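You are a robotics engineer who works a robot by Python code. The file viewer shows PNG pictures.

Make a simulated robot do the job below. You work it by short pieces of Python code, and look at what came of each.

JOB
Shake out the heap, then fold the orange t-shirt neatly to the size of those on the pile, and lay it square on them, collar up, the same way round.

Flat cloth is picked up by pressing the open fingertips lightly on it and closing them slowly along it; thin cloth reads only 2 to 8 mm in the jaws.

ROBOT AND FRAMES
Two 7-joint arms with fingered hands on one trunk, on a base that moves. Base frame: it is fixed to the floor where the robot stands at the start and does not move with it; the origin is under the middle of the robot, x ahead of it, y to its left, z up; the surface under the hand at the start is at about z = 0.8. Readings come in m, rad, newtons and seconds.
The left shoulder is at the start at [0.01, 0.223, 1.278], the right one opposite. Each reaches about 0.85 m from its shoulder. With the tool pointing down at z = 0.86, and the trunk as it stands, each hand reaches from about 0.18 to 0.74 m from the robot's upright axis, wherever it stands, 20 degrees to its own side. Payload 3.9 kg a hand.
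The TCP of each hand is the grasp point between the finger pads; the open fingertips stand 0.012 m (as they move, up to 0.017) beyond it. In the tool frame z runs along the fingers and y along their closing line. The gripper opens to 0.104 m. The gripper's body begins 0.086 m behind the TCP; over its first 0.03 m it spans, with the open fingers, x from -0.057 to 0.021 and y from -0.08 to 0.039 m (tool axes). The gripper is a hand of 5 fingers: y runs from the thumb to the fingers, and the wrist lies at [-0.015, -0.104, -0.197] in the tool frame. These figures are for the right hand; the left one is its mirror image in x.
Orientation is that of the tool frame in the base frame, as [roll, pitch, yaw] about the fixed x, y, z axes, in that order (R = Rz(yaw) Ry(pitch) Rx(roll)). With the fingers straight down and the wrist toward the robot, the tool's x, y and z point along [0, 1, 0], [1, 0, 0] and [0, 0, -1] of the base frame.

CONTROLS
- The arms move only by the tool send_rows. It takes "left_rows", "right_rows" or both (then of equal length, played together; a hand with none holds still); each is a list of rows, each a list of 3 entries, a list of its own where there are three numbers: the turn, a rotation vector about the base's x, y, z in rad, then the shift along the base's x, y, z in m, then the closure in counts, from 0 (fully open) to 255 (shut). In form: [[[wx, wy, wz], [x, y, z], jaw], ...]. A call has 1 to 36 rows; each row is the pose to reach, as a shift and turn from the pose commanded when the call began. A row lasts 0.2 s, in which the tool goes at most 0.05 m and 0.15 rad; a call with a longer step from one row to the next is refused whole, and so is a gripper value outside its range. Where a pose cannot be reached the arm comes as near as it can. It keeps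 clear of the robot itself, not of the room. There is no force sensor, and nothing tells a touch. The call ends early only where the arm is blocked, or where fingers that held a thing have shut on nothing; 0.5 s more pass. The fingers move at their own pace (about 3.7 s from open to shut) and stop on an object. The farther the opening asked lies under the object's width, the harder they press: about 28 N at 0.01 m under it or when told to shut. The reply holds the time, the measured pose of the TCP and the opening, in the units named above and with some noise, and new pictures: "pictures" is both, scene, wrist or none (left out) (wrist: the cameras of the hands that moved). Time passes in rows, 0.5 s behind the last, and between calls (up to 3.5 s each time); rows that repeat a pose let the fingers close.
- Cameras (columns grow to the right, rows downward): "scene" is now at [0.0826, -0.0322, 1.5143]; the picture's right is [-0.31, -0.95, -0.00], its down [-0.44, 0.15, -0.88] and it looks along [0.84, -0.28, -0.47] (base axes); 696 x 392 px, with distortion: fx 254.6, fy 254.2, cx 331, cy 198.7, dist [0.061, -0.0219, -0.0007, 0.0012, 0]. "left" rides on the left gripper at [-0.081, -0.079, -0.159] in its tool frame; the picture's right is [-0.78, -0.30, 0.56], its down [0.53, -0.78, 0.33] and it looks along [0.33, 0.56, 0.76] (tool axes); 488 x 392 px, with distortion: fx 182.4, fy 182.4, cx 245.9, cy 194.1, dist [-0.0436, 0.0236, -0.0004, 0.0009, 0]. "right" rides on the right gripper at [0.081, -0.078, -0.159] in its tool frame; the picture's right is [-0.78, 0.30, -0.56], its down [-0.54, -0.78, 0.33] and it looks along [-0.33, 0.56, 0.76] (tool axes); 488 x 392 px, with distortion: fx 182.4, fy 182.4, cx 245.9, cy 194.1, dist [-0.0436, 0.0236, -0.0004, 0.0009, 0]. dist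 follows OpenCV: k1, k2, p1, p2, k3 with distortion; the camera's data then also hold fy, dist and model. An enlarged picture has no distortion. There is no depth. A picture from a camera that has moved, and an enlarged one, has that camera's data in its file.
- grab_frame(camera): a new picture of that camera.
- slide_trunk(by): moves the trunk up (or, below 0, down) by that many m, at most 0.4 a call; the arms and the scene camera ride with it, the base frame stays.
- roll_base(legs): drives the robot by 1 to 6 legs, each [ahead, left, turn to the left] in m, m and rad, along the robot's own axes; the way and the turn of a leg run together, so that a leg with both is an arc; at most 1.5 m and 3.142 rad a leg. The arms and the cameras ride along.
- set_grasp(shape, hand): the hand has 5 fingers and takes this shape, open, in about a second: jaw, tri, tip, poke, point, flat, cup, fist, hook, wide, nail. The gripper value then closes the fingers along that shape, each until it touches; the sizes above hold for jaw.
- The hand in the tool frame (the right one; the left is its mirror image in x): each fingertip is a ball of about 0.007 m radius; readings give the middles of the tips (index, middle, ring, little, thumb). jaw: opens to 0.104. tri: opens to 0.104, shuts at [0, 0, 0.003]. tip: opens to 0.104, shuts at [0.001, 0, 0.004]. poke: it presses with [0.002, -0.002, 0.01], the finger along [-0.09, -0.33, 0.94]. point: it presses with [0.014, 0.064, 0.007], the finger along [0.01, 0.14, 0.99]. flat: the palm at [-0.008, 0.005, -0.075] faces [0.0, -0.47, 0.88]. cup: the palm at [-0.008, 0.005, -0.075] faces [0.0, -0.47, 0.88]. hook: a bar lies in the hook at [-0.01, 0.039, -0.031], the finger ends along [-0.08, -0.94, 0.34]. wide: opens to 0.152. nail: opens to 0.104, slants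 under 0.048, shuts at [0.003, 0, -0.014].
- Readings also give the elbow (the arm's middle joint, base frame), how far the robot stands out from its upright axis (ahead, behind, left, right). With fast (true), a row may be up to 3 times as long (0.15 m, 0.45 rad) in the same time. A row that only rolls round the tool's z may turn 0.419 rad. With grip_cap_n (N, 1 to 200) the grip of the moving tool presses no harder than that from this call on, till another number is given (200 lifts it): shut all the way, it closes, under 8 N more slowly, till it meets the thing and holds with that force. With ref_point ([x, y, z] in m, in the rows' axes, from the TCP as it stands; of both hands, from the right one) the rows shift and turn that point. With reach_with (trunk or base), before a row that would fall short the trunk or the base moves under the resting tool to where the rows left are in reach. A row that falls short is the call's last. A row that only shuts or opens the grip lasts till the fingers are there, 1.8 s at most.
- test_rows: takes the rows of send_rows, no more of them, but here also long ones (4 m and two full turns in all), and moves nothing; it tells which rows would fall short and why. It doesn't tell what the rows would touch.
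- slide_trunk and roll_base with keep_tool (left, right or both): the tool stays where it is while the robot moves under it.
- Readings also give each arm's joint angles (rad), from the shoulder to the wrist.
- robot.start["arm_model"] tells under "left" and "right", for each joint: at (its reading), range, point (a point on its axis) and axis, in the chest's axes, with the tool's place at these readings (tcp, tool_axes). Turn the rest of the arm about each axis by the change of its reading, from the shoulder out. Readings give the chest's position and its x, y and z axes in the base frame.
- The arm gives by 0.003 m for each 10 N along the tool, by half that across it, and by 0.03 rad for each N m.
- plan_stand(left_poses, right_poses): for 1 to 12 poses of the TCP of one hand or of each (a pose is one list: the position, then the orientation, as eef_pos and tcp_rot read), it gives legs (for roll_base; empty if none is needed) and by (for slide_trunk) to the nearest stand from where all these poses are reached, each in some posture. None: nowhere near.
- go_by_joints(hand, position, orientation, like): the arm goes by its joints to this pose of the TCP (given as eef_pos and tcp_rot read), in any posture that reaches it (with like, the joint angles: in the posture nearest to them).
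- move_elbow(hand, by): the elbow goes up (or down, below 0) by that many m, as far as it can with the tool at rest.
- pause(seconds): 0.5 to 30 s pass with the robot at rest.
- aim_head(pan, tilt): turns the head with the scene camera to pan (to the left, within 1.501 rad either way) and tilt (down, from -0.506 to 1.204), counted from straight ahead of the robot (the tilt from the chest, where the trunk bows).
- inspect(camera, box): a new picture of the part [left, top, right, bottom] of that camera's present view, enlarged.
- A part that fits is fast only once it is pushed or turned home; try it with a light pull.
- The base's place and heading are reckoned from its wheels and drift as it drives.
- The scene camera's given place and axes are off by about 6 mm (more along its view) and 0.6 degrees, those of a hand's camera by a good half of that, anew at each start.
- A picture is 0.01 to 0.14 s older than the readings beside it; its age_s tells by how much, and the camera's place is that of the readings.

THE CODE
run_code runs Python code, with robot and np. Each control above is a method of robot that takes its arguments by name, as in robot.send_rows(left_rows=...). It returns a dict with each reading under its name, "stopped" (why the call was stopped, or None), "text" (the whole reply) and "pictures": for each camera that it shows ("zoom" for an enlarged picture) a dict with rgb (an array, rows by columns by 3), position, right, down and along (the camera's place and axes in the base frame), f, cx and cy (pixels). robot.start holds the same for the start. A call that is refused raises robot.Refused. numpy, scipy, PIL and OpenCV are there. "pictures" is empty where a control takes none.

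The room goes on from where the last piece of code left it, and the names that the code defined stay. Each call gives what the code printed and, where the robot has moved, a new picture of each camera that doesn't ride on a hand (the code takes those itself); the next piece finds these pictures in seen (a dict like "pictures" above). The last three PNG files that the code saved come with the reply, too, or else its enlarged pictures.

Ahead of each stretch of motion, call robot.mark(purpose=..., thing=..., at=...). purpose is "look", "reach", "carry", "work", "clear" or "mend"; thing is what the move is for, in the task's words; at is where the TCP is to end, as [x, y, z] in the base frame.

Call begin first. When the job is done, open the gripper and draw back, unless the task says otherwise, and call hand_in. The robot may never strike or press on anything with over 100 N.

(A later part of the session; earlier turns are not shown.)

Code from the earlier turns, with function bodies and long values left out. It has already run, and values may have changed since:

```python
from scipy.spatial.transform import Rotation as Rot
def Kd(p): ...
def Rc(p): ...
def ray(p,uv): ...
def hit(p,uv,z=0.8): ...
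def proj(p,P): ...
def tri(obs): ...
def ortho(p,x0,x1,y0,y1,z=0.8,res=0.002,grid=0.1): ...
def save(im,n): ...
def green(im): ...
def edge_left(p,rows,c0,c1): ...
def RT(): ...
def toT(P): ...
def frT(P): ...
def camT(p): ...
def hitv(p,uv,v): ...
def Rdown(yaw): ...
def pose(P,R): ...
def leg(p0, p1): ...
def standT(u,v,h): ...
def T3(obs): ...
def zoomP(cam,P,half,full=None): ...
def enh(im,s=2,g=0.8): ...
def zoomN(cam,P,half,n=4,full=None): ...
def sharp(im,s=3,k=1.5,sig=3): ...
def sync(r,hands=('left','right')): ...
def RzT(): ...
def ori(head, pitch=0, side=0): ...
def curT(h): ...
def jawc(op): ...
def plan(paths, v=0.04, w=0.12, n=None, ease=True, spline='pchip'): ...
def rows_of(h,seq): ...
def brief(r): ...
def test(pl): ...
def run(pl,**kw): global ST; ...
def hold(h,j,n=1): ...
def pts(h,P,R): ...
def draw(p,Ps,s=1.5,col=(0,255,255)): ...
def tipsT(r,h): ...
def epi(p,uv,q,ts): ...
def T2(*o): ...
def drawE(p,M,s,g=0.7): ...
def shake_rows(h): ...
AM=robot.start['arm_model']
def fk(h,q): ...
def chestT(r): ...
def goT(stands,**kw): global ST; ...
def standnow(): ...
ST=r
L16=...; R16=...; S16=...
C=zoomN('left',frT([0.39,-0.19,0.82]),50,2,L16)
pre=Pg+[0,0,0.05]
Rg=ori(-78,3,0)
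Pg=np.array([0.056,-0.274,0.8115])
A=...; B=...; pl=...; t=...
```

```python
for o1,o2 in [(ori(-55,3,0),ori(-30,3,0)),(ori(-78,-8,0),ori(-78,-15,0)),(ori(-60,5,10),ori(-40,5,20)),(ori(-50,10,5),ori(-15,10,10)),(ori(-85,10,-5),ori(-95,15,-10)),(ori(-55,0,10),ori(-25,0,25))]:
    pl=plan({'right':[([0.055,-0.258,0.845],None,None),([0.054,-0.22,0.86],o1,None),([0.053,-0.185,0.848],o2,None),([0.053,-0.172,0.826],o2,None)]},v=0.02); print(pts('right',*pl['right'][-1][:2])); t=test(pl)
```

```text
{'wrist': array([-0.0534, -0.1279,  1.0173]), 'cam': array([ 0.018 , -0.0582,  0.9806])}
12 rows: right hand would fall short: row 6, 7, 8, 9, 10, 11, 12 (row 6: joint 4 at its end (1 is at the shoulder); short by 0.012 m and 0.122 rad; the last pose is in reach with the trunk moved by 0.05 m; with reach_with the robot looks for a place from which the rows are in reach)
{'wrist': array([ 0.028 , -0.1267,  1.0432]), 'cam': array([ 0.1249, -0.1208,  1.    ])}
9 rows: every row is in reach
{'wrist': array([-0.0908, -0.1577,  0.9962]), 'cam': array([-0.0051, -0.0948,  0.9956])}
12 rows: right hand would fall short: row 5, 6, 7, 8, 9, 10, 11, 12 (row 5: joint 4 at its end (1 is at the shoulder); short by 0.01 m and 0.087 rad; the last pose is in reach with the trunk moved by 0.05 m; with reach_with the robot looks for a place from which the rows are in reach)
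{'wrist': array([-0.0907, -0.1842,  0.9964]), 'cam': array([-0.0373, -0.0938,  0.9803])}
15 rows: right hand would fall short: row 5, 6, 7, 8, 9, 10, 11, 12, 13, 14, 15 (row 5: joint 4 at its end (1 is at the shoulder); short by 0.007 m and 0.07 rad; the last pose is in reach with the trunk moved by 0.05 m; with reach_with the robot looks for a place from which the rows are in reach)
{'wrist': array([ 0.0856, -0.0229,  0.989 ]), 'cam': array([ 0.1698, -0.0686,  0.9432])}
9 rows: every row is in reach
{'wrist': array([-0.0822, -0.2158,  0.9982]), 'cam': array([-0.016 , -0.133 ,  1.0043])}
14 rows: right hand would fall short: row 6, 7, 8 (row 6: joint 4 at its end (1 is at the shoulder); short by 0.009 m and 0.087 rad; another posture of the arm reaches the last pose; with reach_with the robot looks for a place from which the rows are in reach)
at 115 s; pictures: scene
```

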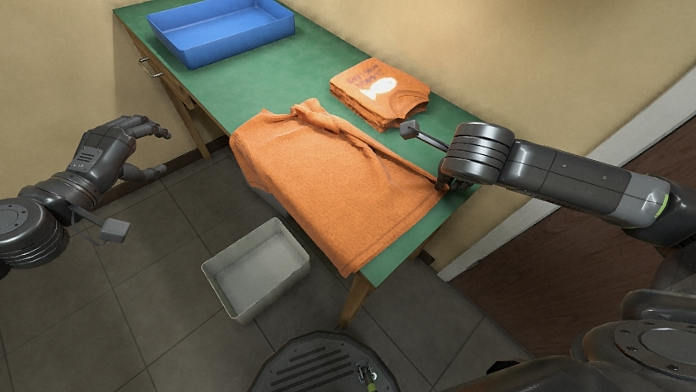

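```python
o1,o2=ori(-85,10,-5),ori(-95,18,-10)
pl=plan({'right':[([0.055,-0.258,0.845],None,None),([0.054,-0.22,0.86],o1,None),([0.052,-0.183,0.848],o2,None),([0.052,-0.168,0.828],o2,None)]},v=0.02); t=test(pl)
if 'short' not in t['text']:
    r=run(pl,pictures='both'); R18=r['pictures']['right']; S18=r['pictures']['scene']
    save(enh(R18['rgb'],2,1),'a.png')
    save(np.hstack([ortho(camT(p),-0.05,0.6,-0.4,0.1,z=0.808,res=0.001,grid=0.05) for p in (S18,R18)]),'b.png')
    L18=robot.grab_frame(camera='left')['pictures']['left']; C=zoomP('left',frT([0.33,-0.19,0.82]),90,L18); save(enh(C['rgb'],2,1),'c.png')
```

```text
9 rows: every row is in reach
left T [0.4405 0.1501 0.8795] open 0.0486 elbow [0.25 0.62 1.01] q [1.354, 1.138, -1.56, 2.035, -0.435, -0.4, 1.798]
right T [ 0.0524 -0.1664  0.8279] open 0.0 elbow [-0.   -0.24  1.16] q [2.061, 0.518, -2.293, 2.316, 1.408, -1.948, 2.927]
t 118.3 stopped None chest [-0.133  0.231  1.075] [-0.192, 0.2]
at 119 s; pictures: scene, a.png, b.png, c.png
```

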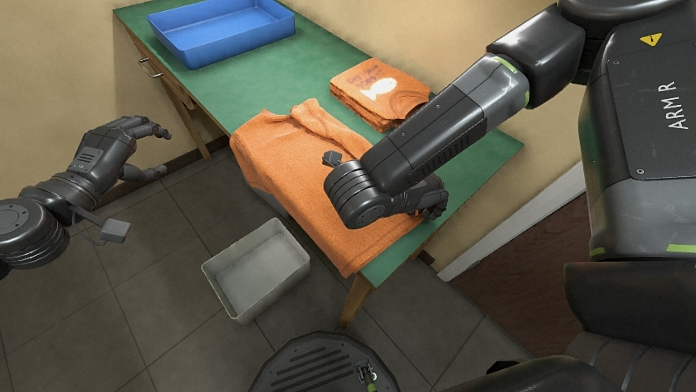

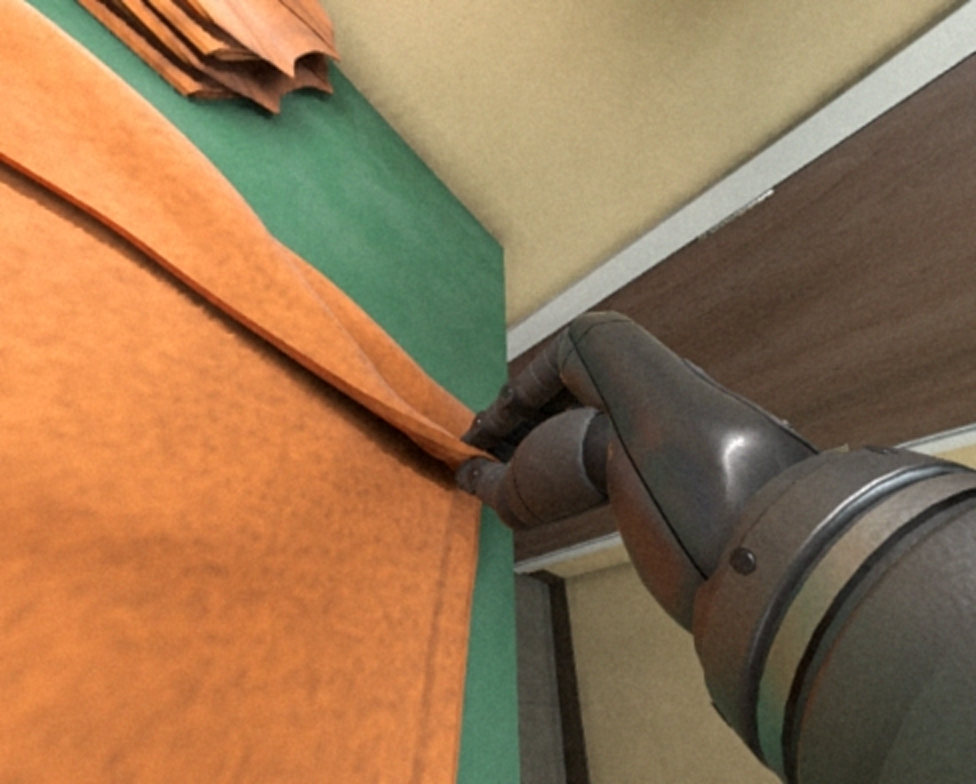

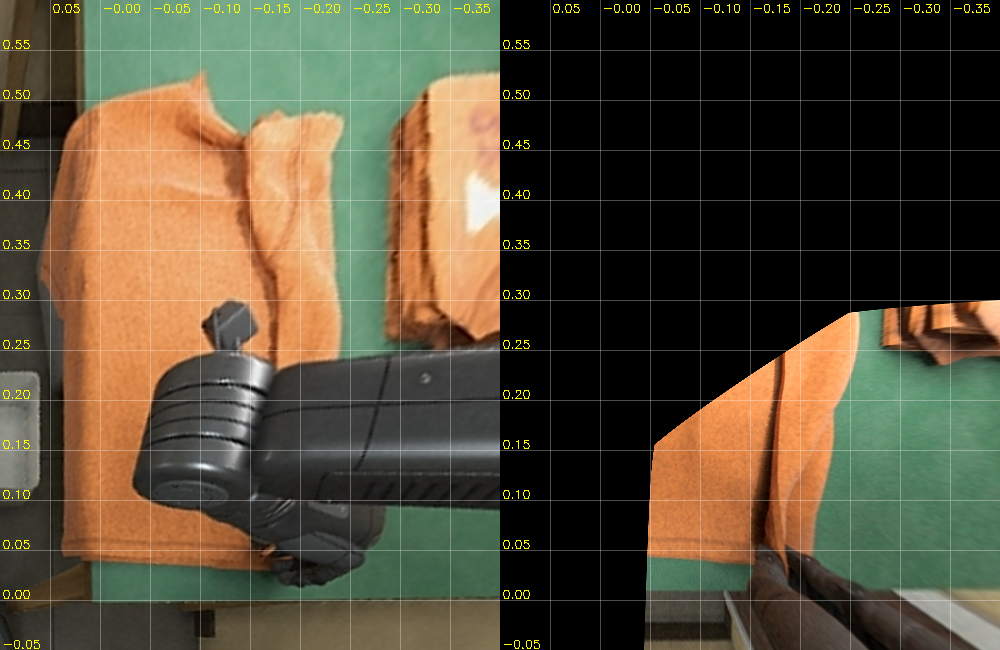

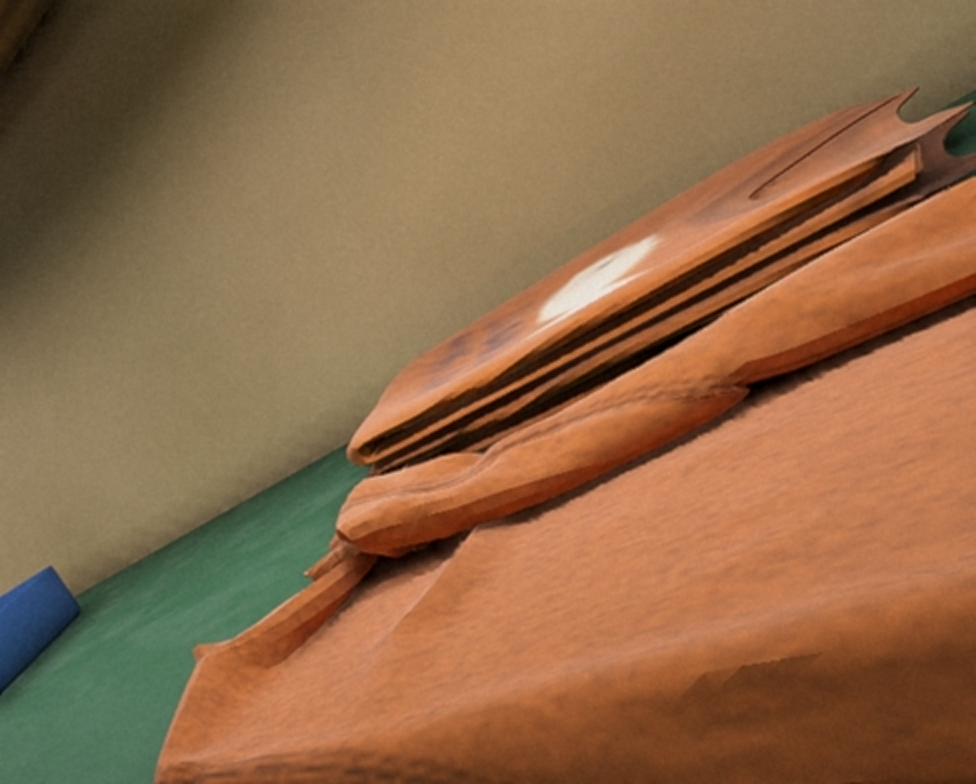

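```python
from scipy.optimize import least_squares
def ik(h,P,R,q0,ch=None,elbz=None,wq=0.003):
    c,Rc_=ch or chestT(ST); lo,hi=np.array(AM[h]['range']).T
    Pc=Rc_.T@(np.array(P)-c); Rm=Rc_.T@R.as_matrix()
    def f(q):
        p,Rr,Ps,_=fk(h,q); e=[p-Pc,0.3*Rot.from_matrix(Rr@Rm.T).as_rotvec(),wq*(q-q0)]
        if elbz is not None: e.append([0.05*((c+Rc_@Ps[3])[2]-elbz)])
        return np.concatenate(e)
    s=least_squares(f,np.clip(q0,lo+0.021,hi-0.021),bounds=(lo+0.02,hi-0.02))
    p,Rr,Ps,_=fk(h,s.x); return s.x,np.linalg.norm(f(s.x)[:6]),c+Rc_@Ps[3]
def simul(h,seq,ch=None,q=None,step=2,elbz=None):
    q=np.array(ST[h+'_joint angles']) if q is None else q
    for i,(P,R,j) in enumerate(seq):
        q,e,el=ik(h,P,R,q,ch,elbz)
        if i%step==0 or i==len(seq)-1: print(np.round(P,3),'err %.4f'%e,'elb',el.round(2),q.round(2))
    return q
q0=np.array(ST['right_joint angles'])
for o in (ori(-95,18,-10),ori(-88,10,-6),ori(-80,0,0),ori(-78,-12,0)):
    for P in ([0.052,-0.172,0.828],[0.052,-0.175,0.86]):
        q,e,el=ik('right',P,o,q0,elbz=0.8); print(P,'%.4f'%e,el.round(3),q.round(2))
```

```text
[0.052, -0.172, 0.828] 0.0009 [-0.011 -0.251  1.145] [ 2.02  0.57 -2.26  2.31  1.36 -1.99  2.89]
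[0.052, -0.175, 0.86] 0.0009 [-0.025 -0.25   1.174] [ 2.14  0.59 -2.25  2.34  1.43 -1.99  2.84]
[0.052, -0.172, 0.828] 0.0009 [-0.07  -0.288  1.118] [ 1.96  0.8  -2.12  2.43  1.15 -1.99  2.69]
[0.052, -0.175, 0.86] 0.0010 [-0.082 -0.287  1.144] [ 2.08  0.82 -2.11  2.45  1.24 -1.99  2.65]
[0.052, -0.172, 0.828] 0.0076 [-0.161 -0.312  1.038] [ 1.51  1.1  -1.56  2.49  0.91 -1.99  2.27]
[0.052, -0.175, 0.86] 0.0098 [-0.162 -0.313  1.066] [ 1.69  1.11 -1.6   2.49  1.05 -1.99  2.25]
[0.052, -0.172, 0.828] 0.0004 [-0.206 -0.302  0.981] [ 0.98  1.15 -0.87  2.45  0.99 -1.99  1.98]
[0.052, -0.175, 0.86] 0.0006 [-0.203 -0.309  1.013] [ 1.2   1.19 -0.98  2.45  1.13 -1.99  2.  ]
at 119 s; pictures: none, as the robot has not moved
```

```python
robot.mark(purpose='clear',thing='right hem corner of the orange t-shirt',at=list(map(float,frT([0.07,-0.32,0.90]))))
j=jawc(0.022)
pl={'right':hold('right',j)}
mv=plan({'right':[([0.052,-0.17,0.848],ori(-88,8,-6),None),([0.055,-0.20,0.868],ori(-80,-8,0),None),([0.075,-0.32,0.89],ori(-65,0,0),None)]},v=0.03,w=0.1)['right']
pl['right']+=[(P,R,j) for P,R,_ in mv]
simul('right',pl['right']); t=test(pl)
if 'short' not in t['text']:
    r=run(pl,pictures='both'); S19=r['pictures']['scene']; R19=r['pictures']['right']; L19=robot.grab_frame(camera='left')['pictures']['left']
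    save(np.hstack([ortho(camT(p),-0.05,0.6,-0.4,0.1,z=0.808,res=0.001,grid=0.05) for p in (S19,R19)]),'a.png')
    B=zoomP('scene',frT([0.37,0.02,0.75]),40,S19); save(enh(B['rgb'],1.6,0.8),'b.png')
    C=zoomP('left',frT([0.37,0.02,0.75]),70,L19); save(enh(C['rgb'],2,0.7),'c.png')
```

```text
[ 0.052 -0.168  0.828] err 0.0000 elb [-0.   -0.24  1.16] [ 2.06  0.53 -2.3   2.32  1.4  -1.94  2.91]
[ 0.052 -0.169  0.841] err 0.0000 elb [-0.04 -0.26  1.17] [ 2.15  0.65 -2.29  2.4   1.33 -1.87  2.8 ]
[ 0.052 -0.174  0.854] err 0.0000 elb [-0.11 -0.28  1.18] [ 2.25  0.85 -2.28  2.47  1.26 -1.76  2.58]
[ 0.054 -0.193  0.865] err 0.0000 elb [-0.19 -0.3   1.16] [ 2.36  1.1  -2.29  2.45  1.23 -1.64  2.26]
[ 0.059 -0.225  0.875] err 0.0000 elb [-0.23 -0.31  1.14] [ 2.42  1.25 -2.31  2.4   1.16 -1.59  1.99]
[ 0.068 -0.281  0.885] err 0.0000 elb [-0.26 -0.3   1.11] [ 2.46  1.37 -2.33  2.3   1.05 -1.52  1.68]
[ 0.075 -0.32   0.89 ] err 0.0000 elb [-0.28 -0.3   1.1 ] [ 2.48  1.43 -2.33  2.2   1.01 -1.44  1.5 ]
13 rows: every row is in reach
left T [0.4398 0.1494 0.8799] open 0.0486 elbow [0.25 0.62 1.01] q [1.36, 1.14, -1.562, 2.037, -0.429, -0.4, 1.794]
right T [ 0.0748 -0.3198  0.8895] open 0.0226 elbow [-0.28 -0.3   1.09] q [2.321, 1.44, -2.147, 2.208, 1.004, -1.475, 1.485]
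t 122.3 stopped None chest [-0.134  0.23   1.074] [-0.192, 0.2]
at 122 s; pictures: scene, a.png, b.png, c.png
```

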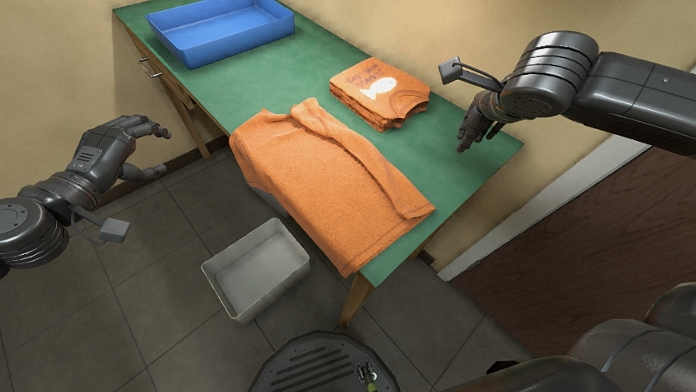

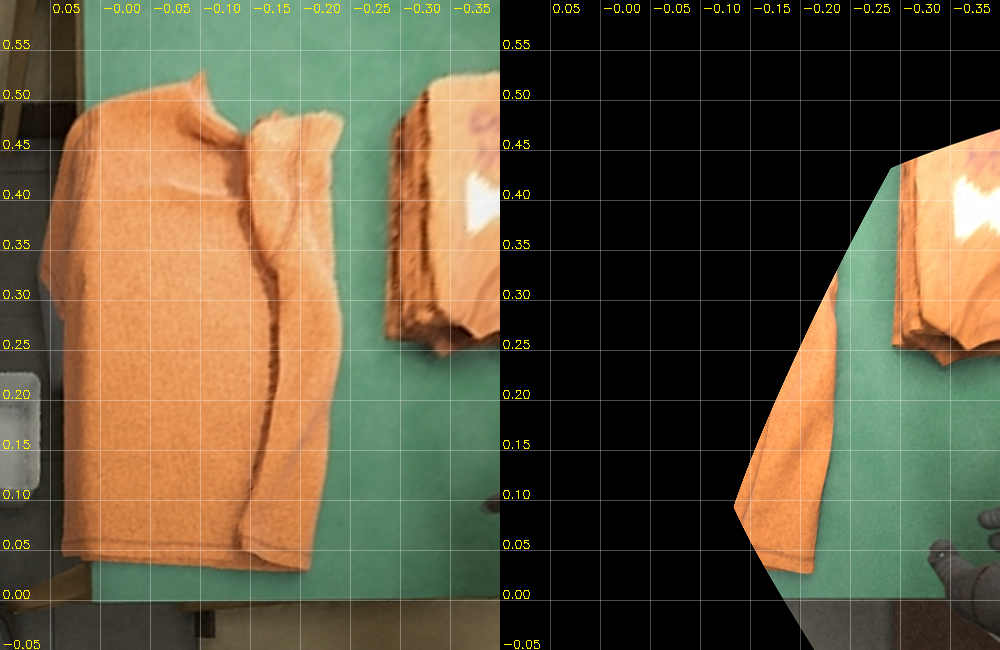

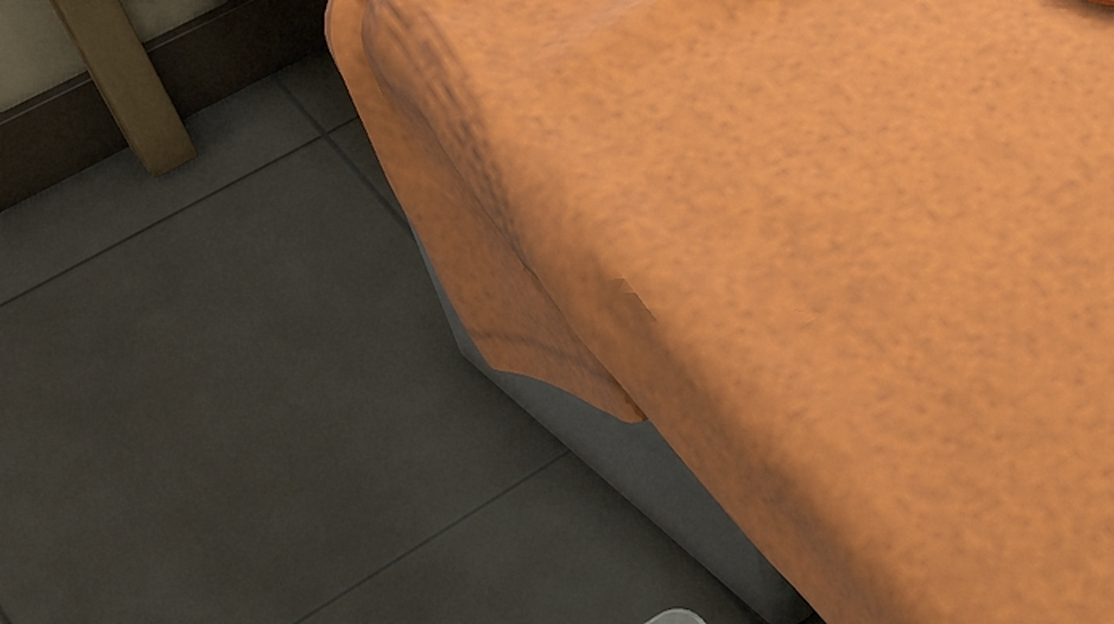

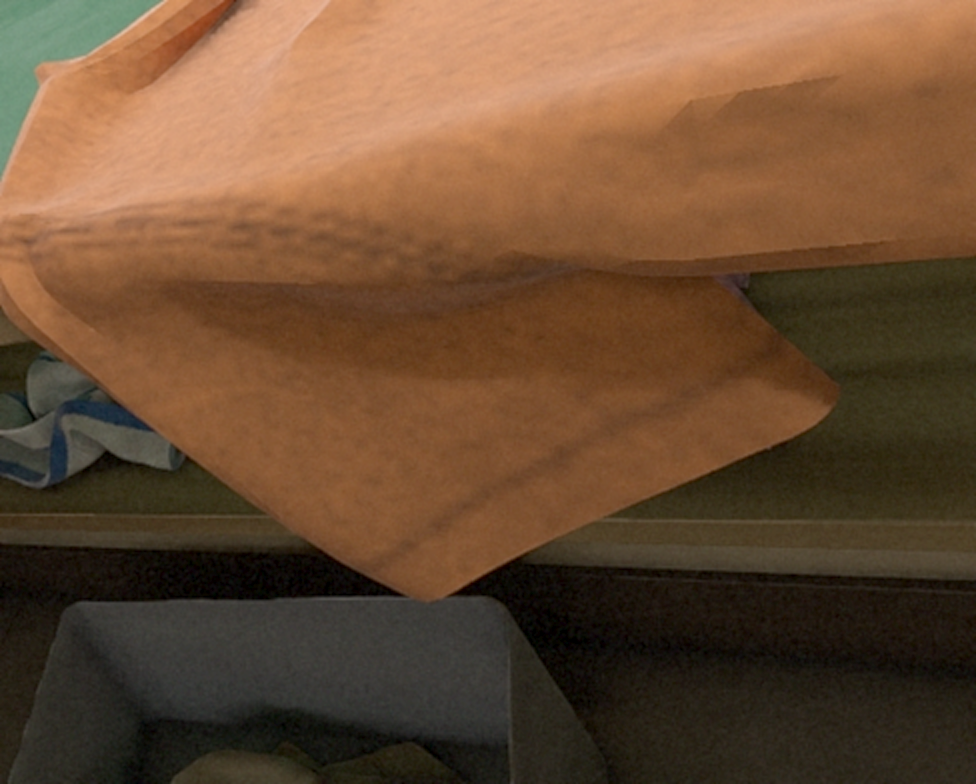

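```python
print('cuff top',T2((C,(428,600),2),(B,(497,370),1.6)))
print('cuff bottom',T2((C,(835,400),2),(B,(640,422),1.6)))
print('table edge',toT(hit(L19,[(260,219),(280,215),(300,212)],0.8)))
print(hitv(C,np.array([(428,600),(835,400),(715,278),(600,503),(200,465),(5,290)])/2,0.015))
def Rzy(z,y):
    z=np.array(z,float); z/=np.linalg.norm(z); y=np.array(y,float); y-=z*(y@z); y/=np.linalg.norm(y)
    return Rot.from_matrix(np.stack([np.cross(y,z),y,z],1))
ql=np.array(ST['left_joint angles'])
Pc=np.array([0.372,0.015,0.712])
for d in ([0.95,0,0.3],[0.8,0,0.6],[0.5,0,0.87]):
    d=np.array(d)/np.linalg.norm(d)
    for a in (40,55):
        a=np.radians(a); z=np.cos(a)*np.array([0,-1,0])+np.sin(a)*d; y=np.sin(a)*np.array([0,1,0])+np.cos(a)*d
        R=Rzy(z,y); q,e,el=ik('left',Pc,R,ql); print(d.round(2),np.degrees(a).round(),pts('left',Pc,R),'%.4f'%e,el.round(2),q.round(2))
```

```text
cuff top (array([0.4029, 0.0363, 0.6995]), array([0.0004, 0.0004]))
cuff bottom (array([0.3212, 0.0229, 0.7454]), array([0.0008, 0.0008]))
table edge [[ 0.6426 -0.0063  0.8   ]
 [ 0.5659 -0.002   0.8   ]
 [ 0.5059  0.0051  0.8   ]]
[[0.4163 0.015  0.6753]
 [0.3223 0.015  0.7377]
 [0.3286 0.015  0.7696]
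 [0.3666 0.015  0.7112]
 [0.4533 0.015  0.7273]
 [0.4756 0.015  0.8004]]
[0.95 0.   0.3 ] 40.0 {'wrist': array([0.1798, 0.0991, 0.6356]), 'cam': array([0.1924, 0.086 , 0.7402])} 0.0872 [0.05 0.39 0.75] [ 0.28  0.03 -0.76  1.51 -1.57 -0.94  2.98]
[0.95 0.   0.3 ] 55.0 {'wrist': array([0.1658, 0.0428, 0.6311]), 'cam': array([0.1802, 0.0415, 0.7364])} 0.0997 [0.06 0.35 0.75] [ 0.36 -0.05 -0.86  1.39 -1.57 -1.28  2.98]
[0.8 0.  0.6] 40.0 {'wrist': array([0.216 , 0.0991, 0.5762]), 'cam': array([0.1932, 0.086 , 0.6792])} 0.1345 [0.13 0.41 0.77] [ 0.54  0.2  -1.21  1.42 -1.57 -1.35  2.98]
[0.8 0.  0.6] 55.0 {'wrist': array([0.2042, 0.0428, 0.5674]), 'cam': array([0.183 , 0.0415, 0.6715])} 0.1490 [0.13 0.37 0.77] [ 0.57  0.09 -1.26  1.31 -1.57 -1.62  2.98]
[0.5  0.   0.87] 40.0 {'wrist': array([0.2822, 0.0991, 0.5257]), 'cam': array([0.2207, 0.086 , 0.6113])} 0.1623 [0.21 0.38 0.82] [ 0.88  0.22 -1.84  1.2  -1.57 -1.83  2.98]
[0.5  0.   0.87] 55.0 {'wrist': array([0.2749, 0.0428, 0.5129]), 'cam': array([0.2143, 0.0415, 0.6002])} 0.1833 [0.19 0.35 0.81] [ 0.84  0.13 -1.76  1.12 -1.61 -1.99  2.98]
at 122 s; pictures: none, as the robot has not moved
```

```python
rng=np.random.default_rng(0)
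def ikall(h,P,R,n=14,ch=None):
    lo,hi=np.array(AM[h]['range']).T; out=[]
    for i in range(n):
        q0=rng.uniform(lo,hi); q0[:4]=[0.8,0.5,-0.7,1.5]+rng.normal(0,0.4,4)
        q,e,el=ik(h,P,R,np.clip(q0,lo+.05,hi-.05),ch,None,0.0005)
        if e<0.002: out.append((q,el))
    return out
Pc=np.array([0.39,0.03,0.717])
def Rcuff(d,a):
    d=np.array(d,float)/np.linalg.norm(d); a=np.radians(a)
    return Rzy(np.cos(a)*np.array([0,-1,0])+np.sin(a)*d,np.sin(a)*np.array([0,1,0])+np.cos(a)*d)
for d,a in(([0.95,0,0.3],40),([0.85,0,0.5],35),([0.7,0,0.7],30)):
    R=Rcuff(d,a); print(d,a,pts('left',Pc,R))
    for q,el in ikall('left',Pc,R)[:6]: print('   ',q.round(2),el.round(2))
    pre=Pc-0.06*R.apply([0,0,1])
    test(plan({'left':[(pre,R,None),(Pc,R,None)]}))
```

```text
[0.95, 0, 0.3] 40 {'wrist': array([0.1978, 0.1141, 0.6406]), 'cam': array([0.2104, 0.101 , 0.7452])}
    [ 0.73  0.17 -1.49  1.07  1.87  1.48  0.48] [0.18 0.37 0.8 ]
    [ 0.87  0.16 -1.76  1.07  2.1   1.62  0.54] [0.2  0.36 0.82]
    [ 0.55  0.12 -1.14  1.07  1.56  1.29  0.45] [0.13 0.38 0.77]
    [ 0.22 -0.38 -0.03  1.07  0.17  0.78  0.94] [-0.02  0.29  0.77]
    [ 0.26 -0.2  -0.36  1.07 -2.47 -0.87 -2.46] [0.02 0.33 0.75]
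    [ 0.53  0.11 -1.09  1.07  1.51  1.26  0.45] [0.12 0.38 0.77]
17 rows: every row is in reach
[0.85, 0, 0.5] 35 {'wrist': array([0.2268, 0.1317, 0.6036]), 'cam': array([0.2145, 0.1149, 0.7078])}
    [ 0.36 -0.18 -0.28  0.83  0.32  1.07  0.94] [0.05 0.32 0.76]
    [ 0.35 -0.38  0.19  0.83 -0.27  1.06  1.18] [0.02 0.28 0.77]
    [ 0.35 -0.22 -0.2   0.83  0.22  1.06  0.98] [0.04 0.31 0.76]
    [ 0.37 -0.15 -0.35  0.83  0.41  1.08  0.9 ] [0.05 0.33 0.76]
    [ 0.44 -0.03 -0.68  0.83  0.79  1.16  0.76] [0.09 0.35 0.76]
    [ 0.57  0.07 -1.07  0.83 -1.93 -1.31 -2.48] [0.13 0.36 0.77]
16 rows: every row is in reach
[0.7, 0, 0.7] 30 {'wrist': array([0.2673, 0.1486, 0.5731]), 'cam': array([0.2281, 0.1282, 0.6697])}
    [ 0.71 -0.03 -1.26  0.39 -2.   -1.55 -2.28] [0.15 0.32 0.8 ]
    [ 0.69 -0.38  1.11  0.39 -1.23  1.57  1.25] [0.1  0.25 0.81]
    [ 0.61 -0.11 -0.58  0.39 -2.68 -1.45 -2.18] [0.12 0.31 0.79]
    [ 0.78 -0.02 -1.6   0.39 -1.65 -1.62 -2.29] [0.16 0.31 0.8 ]
    [ 0.89 -0.06 -2.21  0.39 -1.03 -1.74 -2.26] [0.17 0.3  0.82]
    [ 0.58 -0.25  0.19  0.39  2.81 -1.44 -2.02] [0.1  0.28 0.79]
15 rows: every row is in reach
at 122 s; pictures: scene
```

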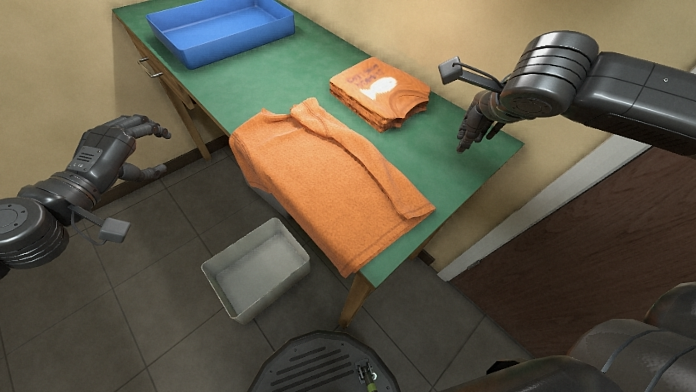

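```python
Rg=Rcuff([0.82,0,0.57],38); Pg=np.array([0.395,0.033,0.721]); pre=Pg-0.06*Rg.apply([0,0,1])
FW=[([0.395,0.08,0.77],ori(-55,85,10),None),([0.395,0.078,0.85],ori(-62,55,18),None),([0.395,0.02,0.915],ori(-72,25,25),None),([0.395,-0.055,0.93],ori(-80,10,28),None),([0.395,-0.125,0.895],ori(-82,8,28),None),([0.395,-0.165,0.85],ori(-82,8,28),None)]
pl=plan({'left':[(pre,Rg,jawc(0.05)),(Pg,Rg,None)]+FW})
for a in pl['left'][::4]: print(a[0],pts('left',*a[:2]))
t=test(pl)
if 'short' not in t['text']:
    robot.mark(purpose='reach',thing='left cuff of the orange t-shirt',at=list(map(float,frT(Pg))))
    r=run(plan({'left':[(pre,Rg,jawc(0.05))]}),pictures='both'); L20=r['pictures']['left']; S20=r['pictures']['scene']
    A=zoomP('left',frT(Pg),70,L20); B2=zoomP('scene',frT(Pg),40,S20)
    M=np.vstack([Pg,[0.4029,0.0363,0.6995],tipsT(r,'left'),tipsT(r,'left')[[0,4]]+Pg-pre])
    save(drawE(A,M,2),'a.png'); save(drawE(B2,M,1.5),'b.png')
```

```text
[0.4315 0.1499 0.8612] {'wrist': array([0.3211, 0.3355, 0.9179]), 'cam': array([0.2687, 0.2431, 0.9147])}
[0.3853 0.1419 0.7553] {'wrist': array([0.2648, 0.3291, 0.7378]), 'cam': array([0.2204, 0.243 , 0.7813])}
[0.3676 0.1204 0.7099] {'wrist': array([0.2305, 0.2758, 0.6268]), 'cam': array([0.1976, 0.2162, 0.7083])}
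[0.3647 0.0842 0.6999] {'wrist': array([0.2081, 0.1813, 0.5739]), 'cam': array([0.1876, 0.1628, 0.6765])}
[0.395  0.0383 0.7344] {'wrist': array([0.2455, 0.1451, 0.6076]), 'cam': array([0.2156, 0.1081, 0.7025])}
[0.395  0.0634 0.7486] {'wrist': array([0.2576, 0.1984, 0.6357]), 'cam': array([0.2162, 0.1249, 0.7003])}
[0.395  0.08   0.7692] {'wrist': array([0.2616, 0.2363, 0.682 ]), 'cam': array([0.2215, 0.1403, 0.7033])}
[0.395  0.0784 0.8406] {'wrist': array([0.2518, 0.2494, 0.8518]), 'cam': array([0.2138, 0.151 , 0.8391])}
[0.395  0.0401 0.9035] {'wrist': array([0.269 , 0.194 , 1.0051]), 'cam': array([0.2216, 0.1126, 0.956 ])}
[ 0.395  -0.0693  0.9276] {'wrist': array([0.2948, 0.0483, 1.0887]), 'cam': array([ 0.2351, -0.    ,  1.0154])}
[ 0.395 -0.165  0.85 ] {'wrist': array([ 0.2987, -0.0491,  1.0147]), 'cam': array([ 0.2374, -0.0938,  0.9404])}
41 rows: every row is in reach
left T [0.3642 0.08   0.6996] open 0.0486 elbow [0.09 0.38 0.76] q [0.405, 0.07, -0.836, 0.836, 0.92, 1.374, 0.761]
right T [ 0.0744 -0.3197  0.8892] open 0.0226 elbow [-0.28 -0.3   1.09] q [2.32, 1.436, -2.147, 2.21, 1.002, -1.477, 1.491]
t 128.6 stopped None chest [-0.135  0.229  1.074] [-0.192, 0.2]
at 129 s; pictures: scene, a.png, b.png
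```

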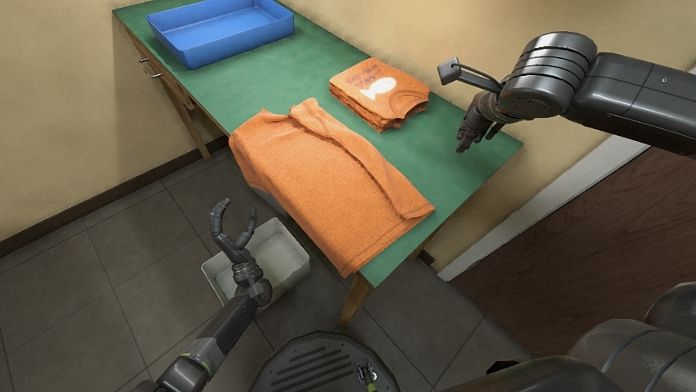

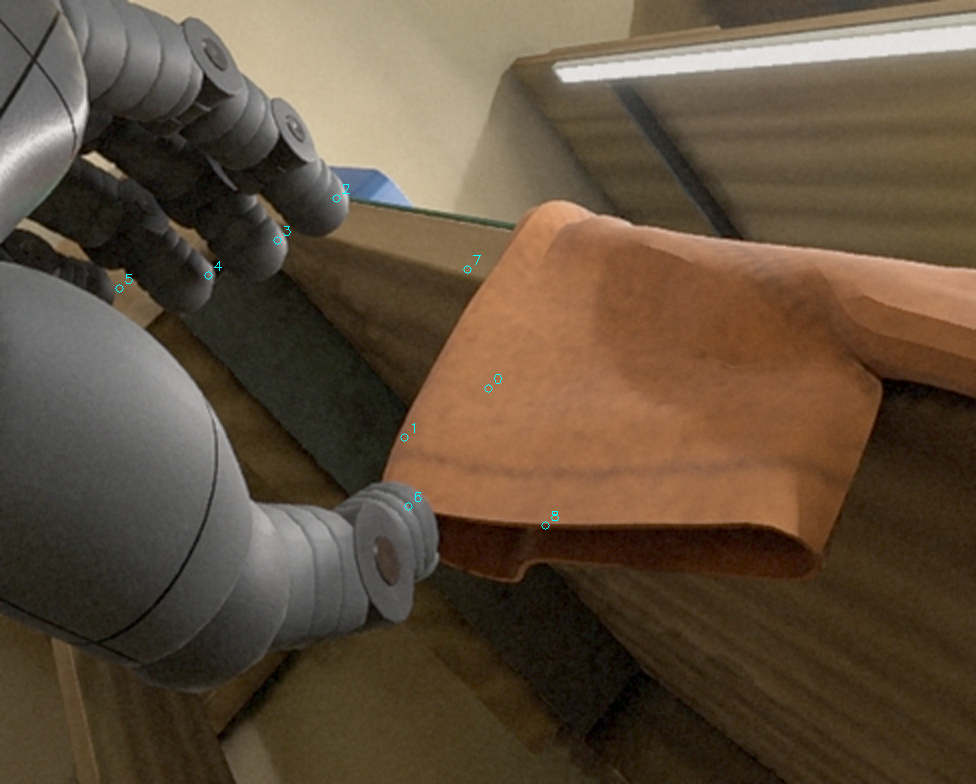

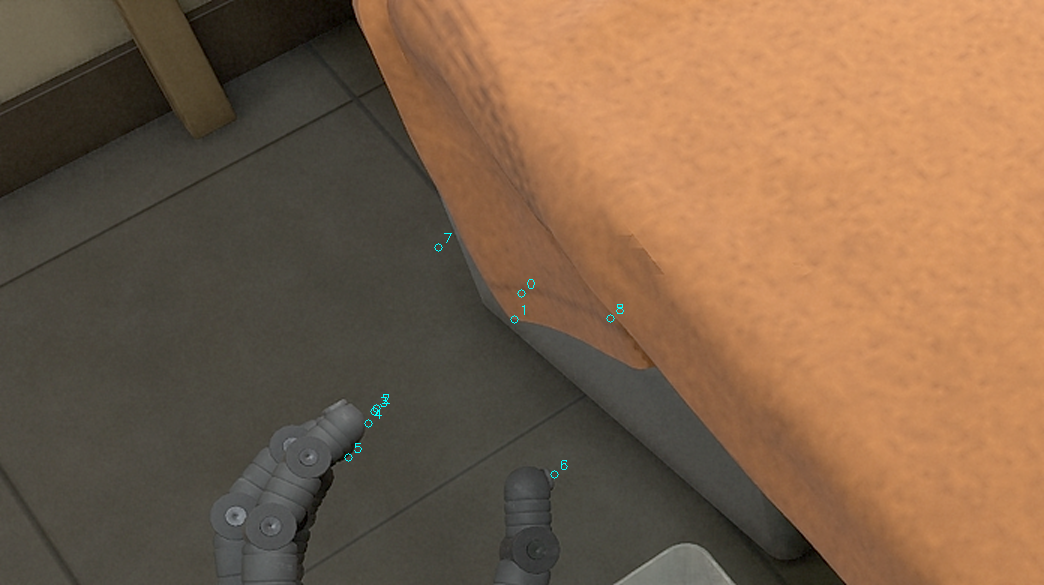

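```python
print('top',T2((A,(378,503),2),(C,(428,600),2)),T2((A,(378,503),2),(B2,(515,321),1.5)))
print('bottom',T2((A,(820,562),2),(C,(838,398),2)),T2((A,(820,562),2),(B2,(645,369),1.5)))
for v in(0.01,0.02,0.03): print(v,hitv(A,np.array([(378,503),(500,522),(515,580),(600,565),(470,467)])/2,v))
```

```text
top (array([0.4112, 0.0241, 0.6851]), array([0.0006, 0.0006])) (array([0.4098, 0.0302, 0.6855]), array([0.0041, 0.0041]))
bottom (array([0.3229, 0.0038, 0.7294]), array([0.0012, 0.0012])) (array([0.3244, 0.0139, 0.7309]), array([0.0093, 0.0093]))
0.01 [[0.4362 0.01   0.686 ]
 [0.3901 0.01   0.7011]
 [0.373  0.01   0.6929]
 [0.3561 0.01   0.7059]
 [0.4144 0.01   0.7081]]
0.02 [[0.4192 0.02   0.6852]
 [0.3762 0.02   0.6993]
 [0.3603 0.02   0.6916]
 [0.3445 0.02   0.7037]
 [0.3989 0.02   0.7058]]
0.03 [[0.4021 0.03   0.6844]
 [0.3623 0.03   0.6975]
 [0.3475 0.03   0.6903]
 [0.3329 0.03   0.7016]
 [0.3833 0.03   0.7035]]
at 129 s; pictures: none, as the robot has not moved
```

```python
Pg=np.array([0.398,0.009,0.711])
pl=plan({'left':[(Pg-0.035*Rg.apply([0,0,1])+[0,0,-0.004],Rg,jawc(0.054)),(Pg,Rg,None)]},v=0.022); t=test(pl)
if 'short' not in t['text']:
    pl['left']+=[(Pg,Rg,255)]
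    r=run(pl,pictures='both')
    A=zoomP('left',frT(Pg),70,r['pictures']['left']); B2=zoomP('scene',frT(Pg),40,r['pictures']['scene'])
    save(enh(A['rgb'],2,0.8),'a.png'); save(enh(B2['rgb'],1.5,0.7),'b.png')
```

```text
6 rows: every row is in reach
left T [0.3982 0.0091 0.7102] open 0.0 elbow [0.13 0.27 0.8 ] q [0.709, -0.175, -1.107, 0.283, 1.206, 1.51, 0.895]
right T [ 0.0746 -0.3199  0.8891] open 0.0226 elbow [-0.28 -0.3   1.09] q [2.32, 1.436, -2.147, 2.21, 1.002, -1.478, 1.492]
t 132.9 stopped None chest [-0.134  0.228  1.074] [-0.192, 0.2]
at 133 s; pictures: scene, a.png, b.png
```

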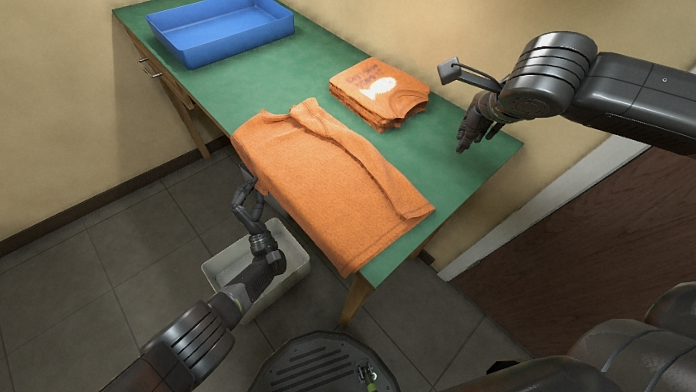

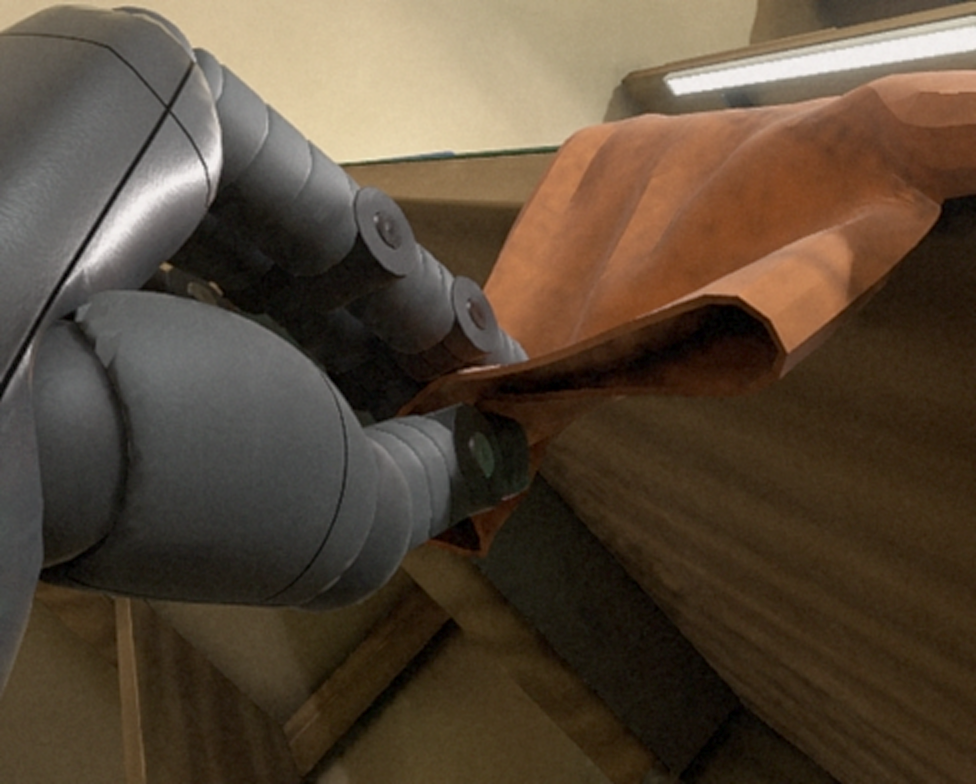

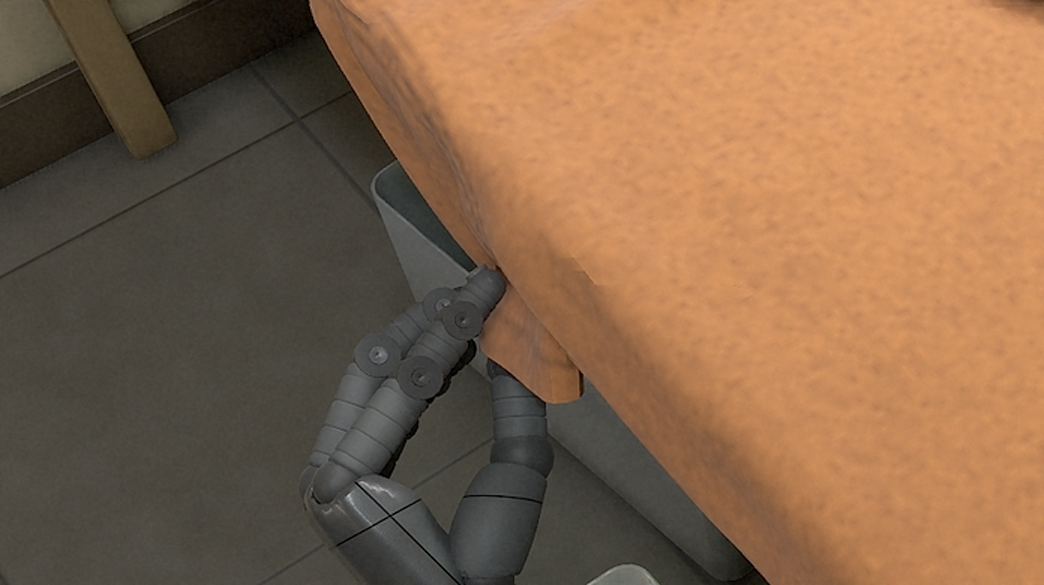

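```python
u0=0.398
FW=[([u0,0.055,0.735],ori(-48,100,25) if False else Rg,None),([u0,0.085,0.785],ori(-55,85,15),None),([u0,0.075,0.86],ori(-62,55,18),None),([u0,0.02,0.92],ori(-72,25,25),None),([u0,-0.055,0.938],ori(-80,10,28),None),([u0,-0.125,0.905],ori(-82,8,28),None),([u0,-0.163,0.862],ori(-82,8,28),None)]
pl=plan({'left':FW},v=0.03,w=0.135); simul('left',pl['left'],step=4)
t=test(pl)
if 'short' not in t['text']:
    robot.mark(purpose='work',thing='orange t-shirt: fold the left sleeve in',at=list(map(float,frT([u0,-0.172,0.84]))))
    r=run(pl,pictures='both'); S21=r['pictures']['scene']; L21=r['pictures']['left']; R21=robot.grab_frame(camera='right')['pictures']['right']
    save(np.hstack([ortho(camT(p),-0.05,0.6,-0.4,0.1,z=0.808,res=0.001,grid=0.05) for p in (S21,L21)]),'a.png')
    B=zoomP('scene',frT([0.35,-0.1,0.83]),80,S21); save(enh(B['rgb'],1.6,1),'b.png')
    save(enh(L21['rgb'],2,1),'c.png')
```

```text
[0.398 0.025 0.719] err 0.0001 elb [0.13 0.32 0.79] [ 0.64 -0.04 -1.11  0.57  1.21  1.45  0.77]
[0.398 0.071 0.752] err 0.0000 elb [0.15 0.42 0.78] [ 0.54  0.27 -1.08  1.09  1.17  1.32  0.27]
[0.398 0.083 0.767] err 0.0000 elb [0.15 0.47 0.79] [ 0.51  0.42 -1.06  1.33  1.12  1.15 -0.27]
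[0.398 0.084 0.804] err 0.0000 elb [0.15 0.53 0.8 ] [ 0.45  0.58 -0.93  1.72  1.35  0.73 -0.92]
[0.398 0.065 0.881] err 0.0001 elb [0.27 0.54 0.93] [ 1.09  0.81 -1.3   2.1   2.84  0.81 -1.97]
[ 0.398 -0.01   0.931] err 0.0657 elb [0.27 0.38 1.25] [ 2.36  0.29 -2.55  1.78  2.84  0.35 -0.9 ]
[ 0.398 -0.122  0.907] err 0.0000 elb [0.26 0.27 1.19] [ 2.13 -0.01 -2.19  1.33  1.18 -0.53  0.67]
[ 0.398 -0.163  0.862] err 0.0000 elb [0.25 0.23 1.14] [ 1.99 -0.14 -2.21  1.11  1.19 -0.5   0.62]
28 rows: every row is in reach
left T [ 0.3981 -0.163   0.8614] open 0.0 elbow [0.26 0.25 0.96] q [1.363, -0.068, -1.124, 1.129, 0.541, -1.033, 0.002]
right T [ 0.0748 -0.32    0.8893] open 0.0226 elbow [-0.28 -0.3   1.09] q [2.32, 1.438, -2.147, 2.211, 1.002, -1.478, 1.492]
t 140.5 stopped None chest [-0.134  0.228  1.074] [-0.192, 0.2]
at 141 s; pictures: scene, a.png, b.png, c.png
```

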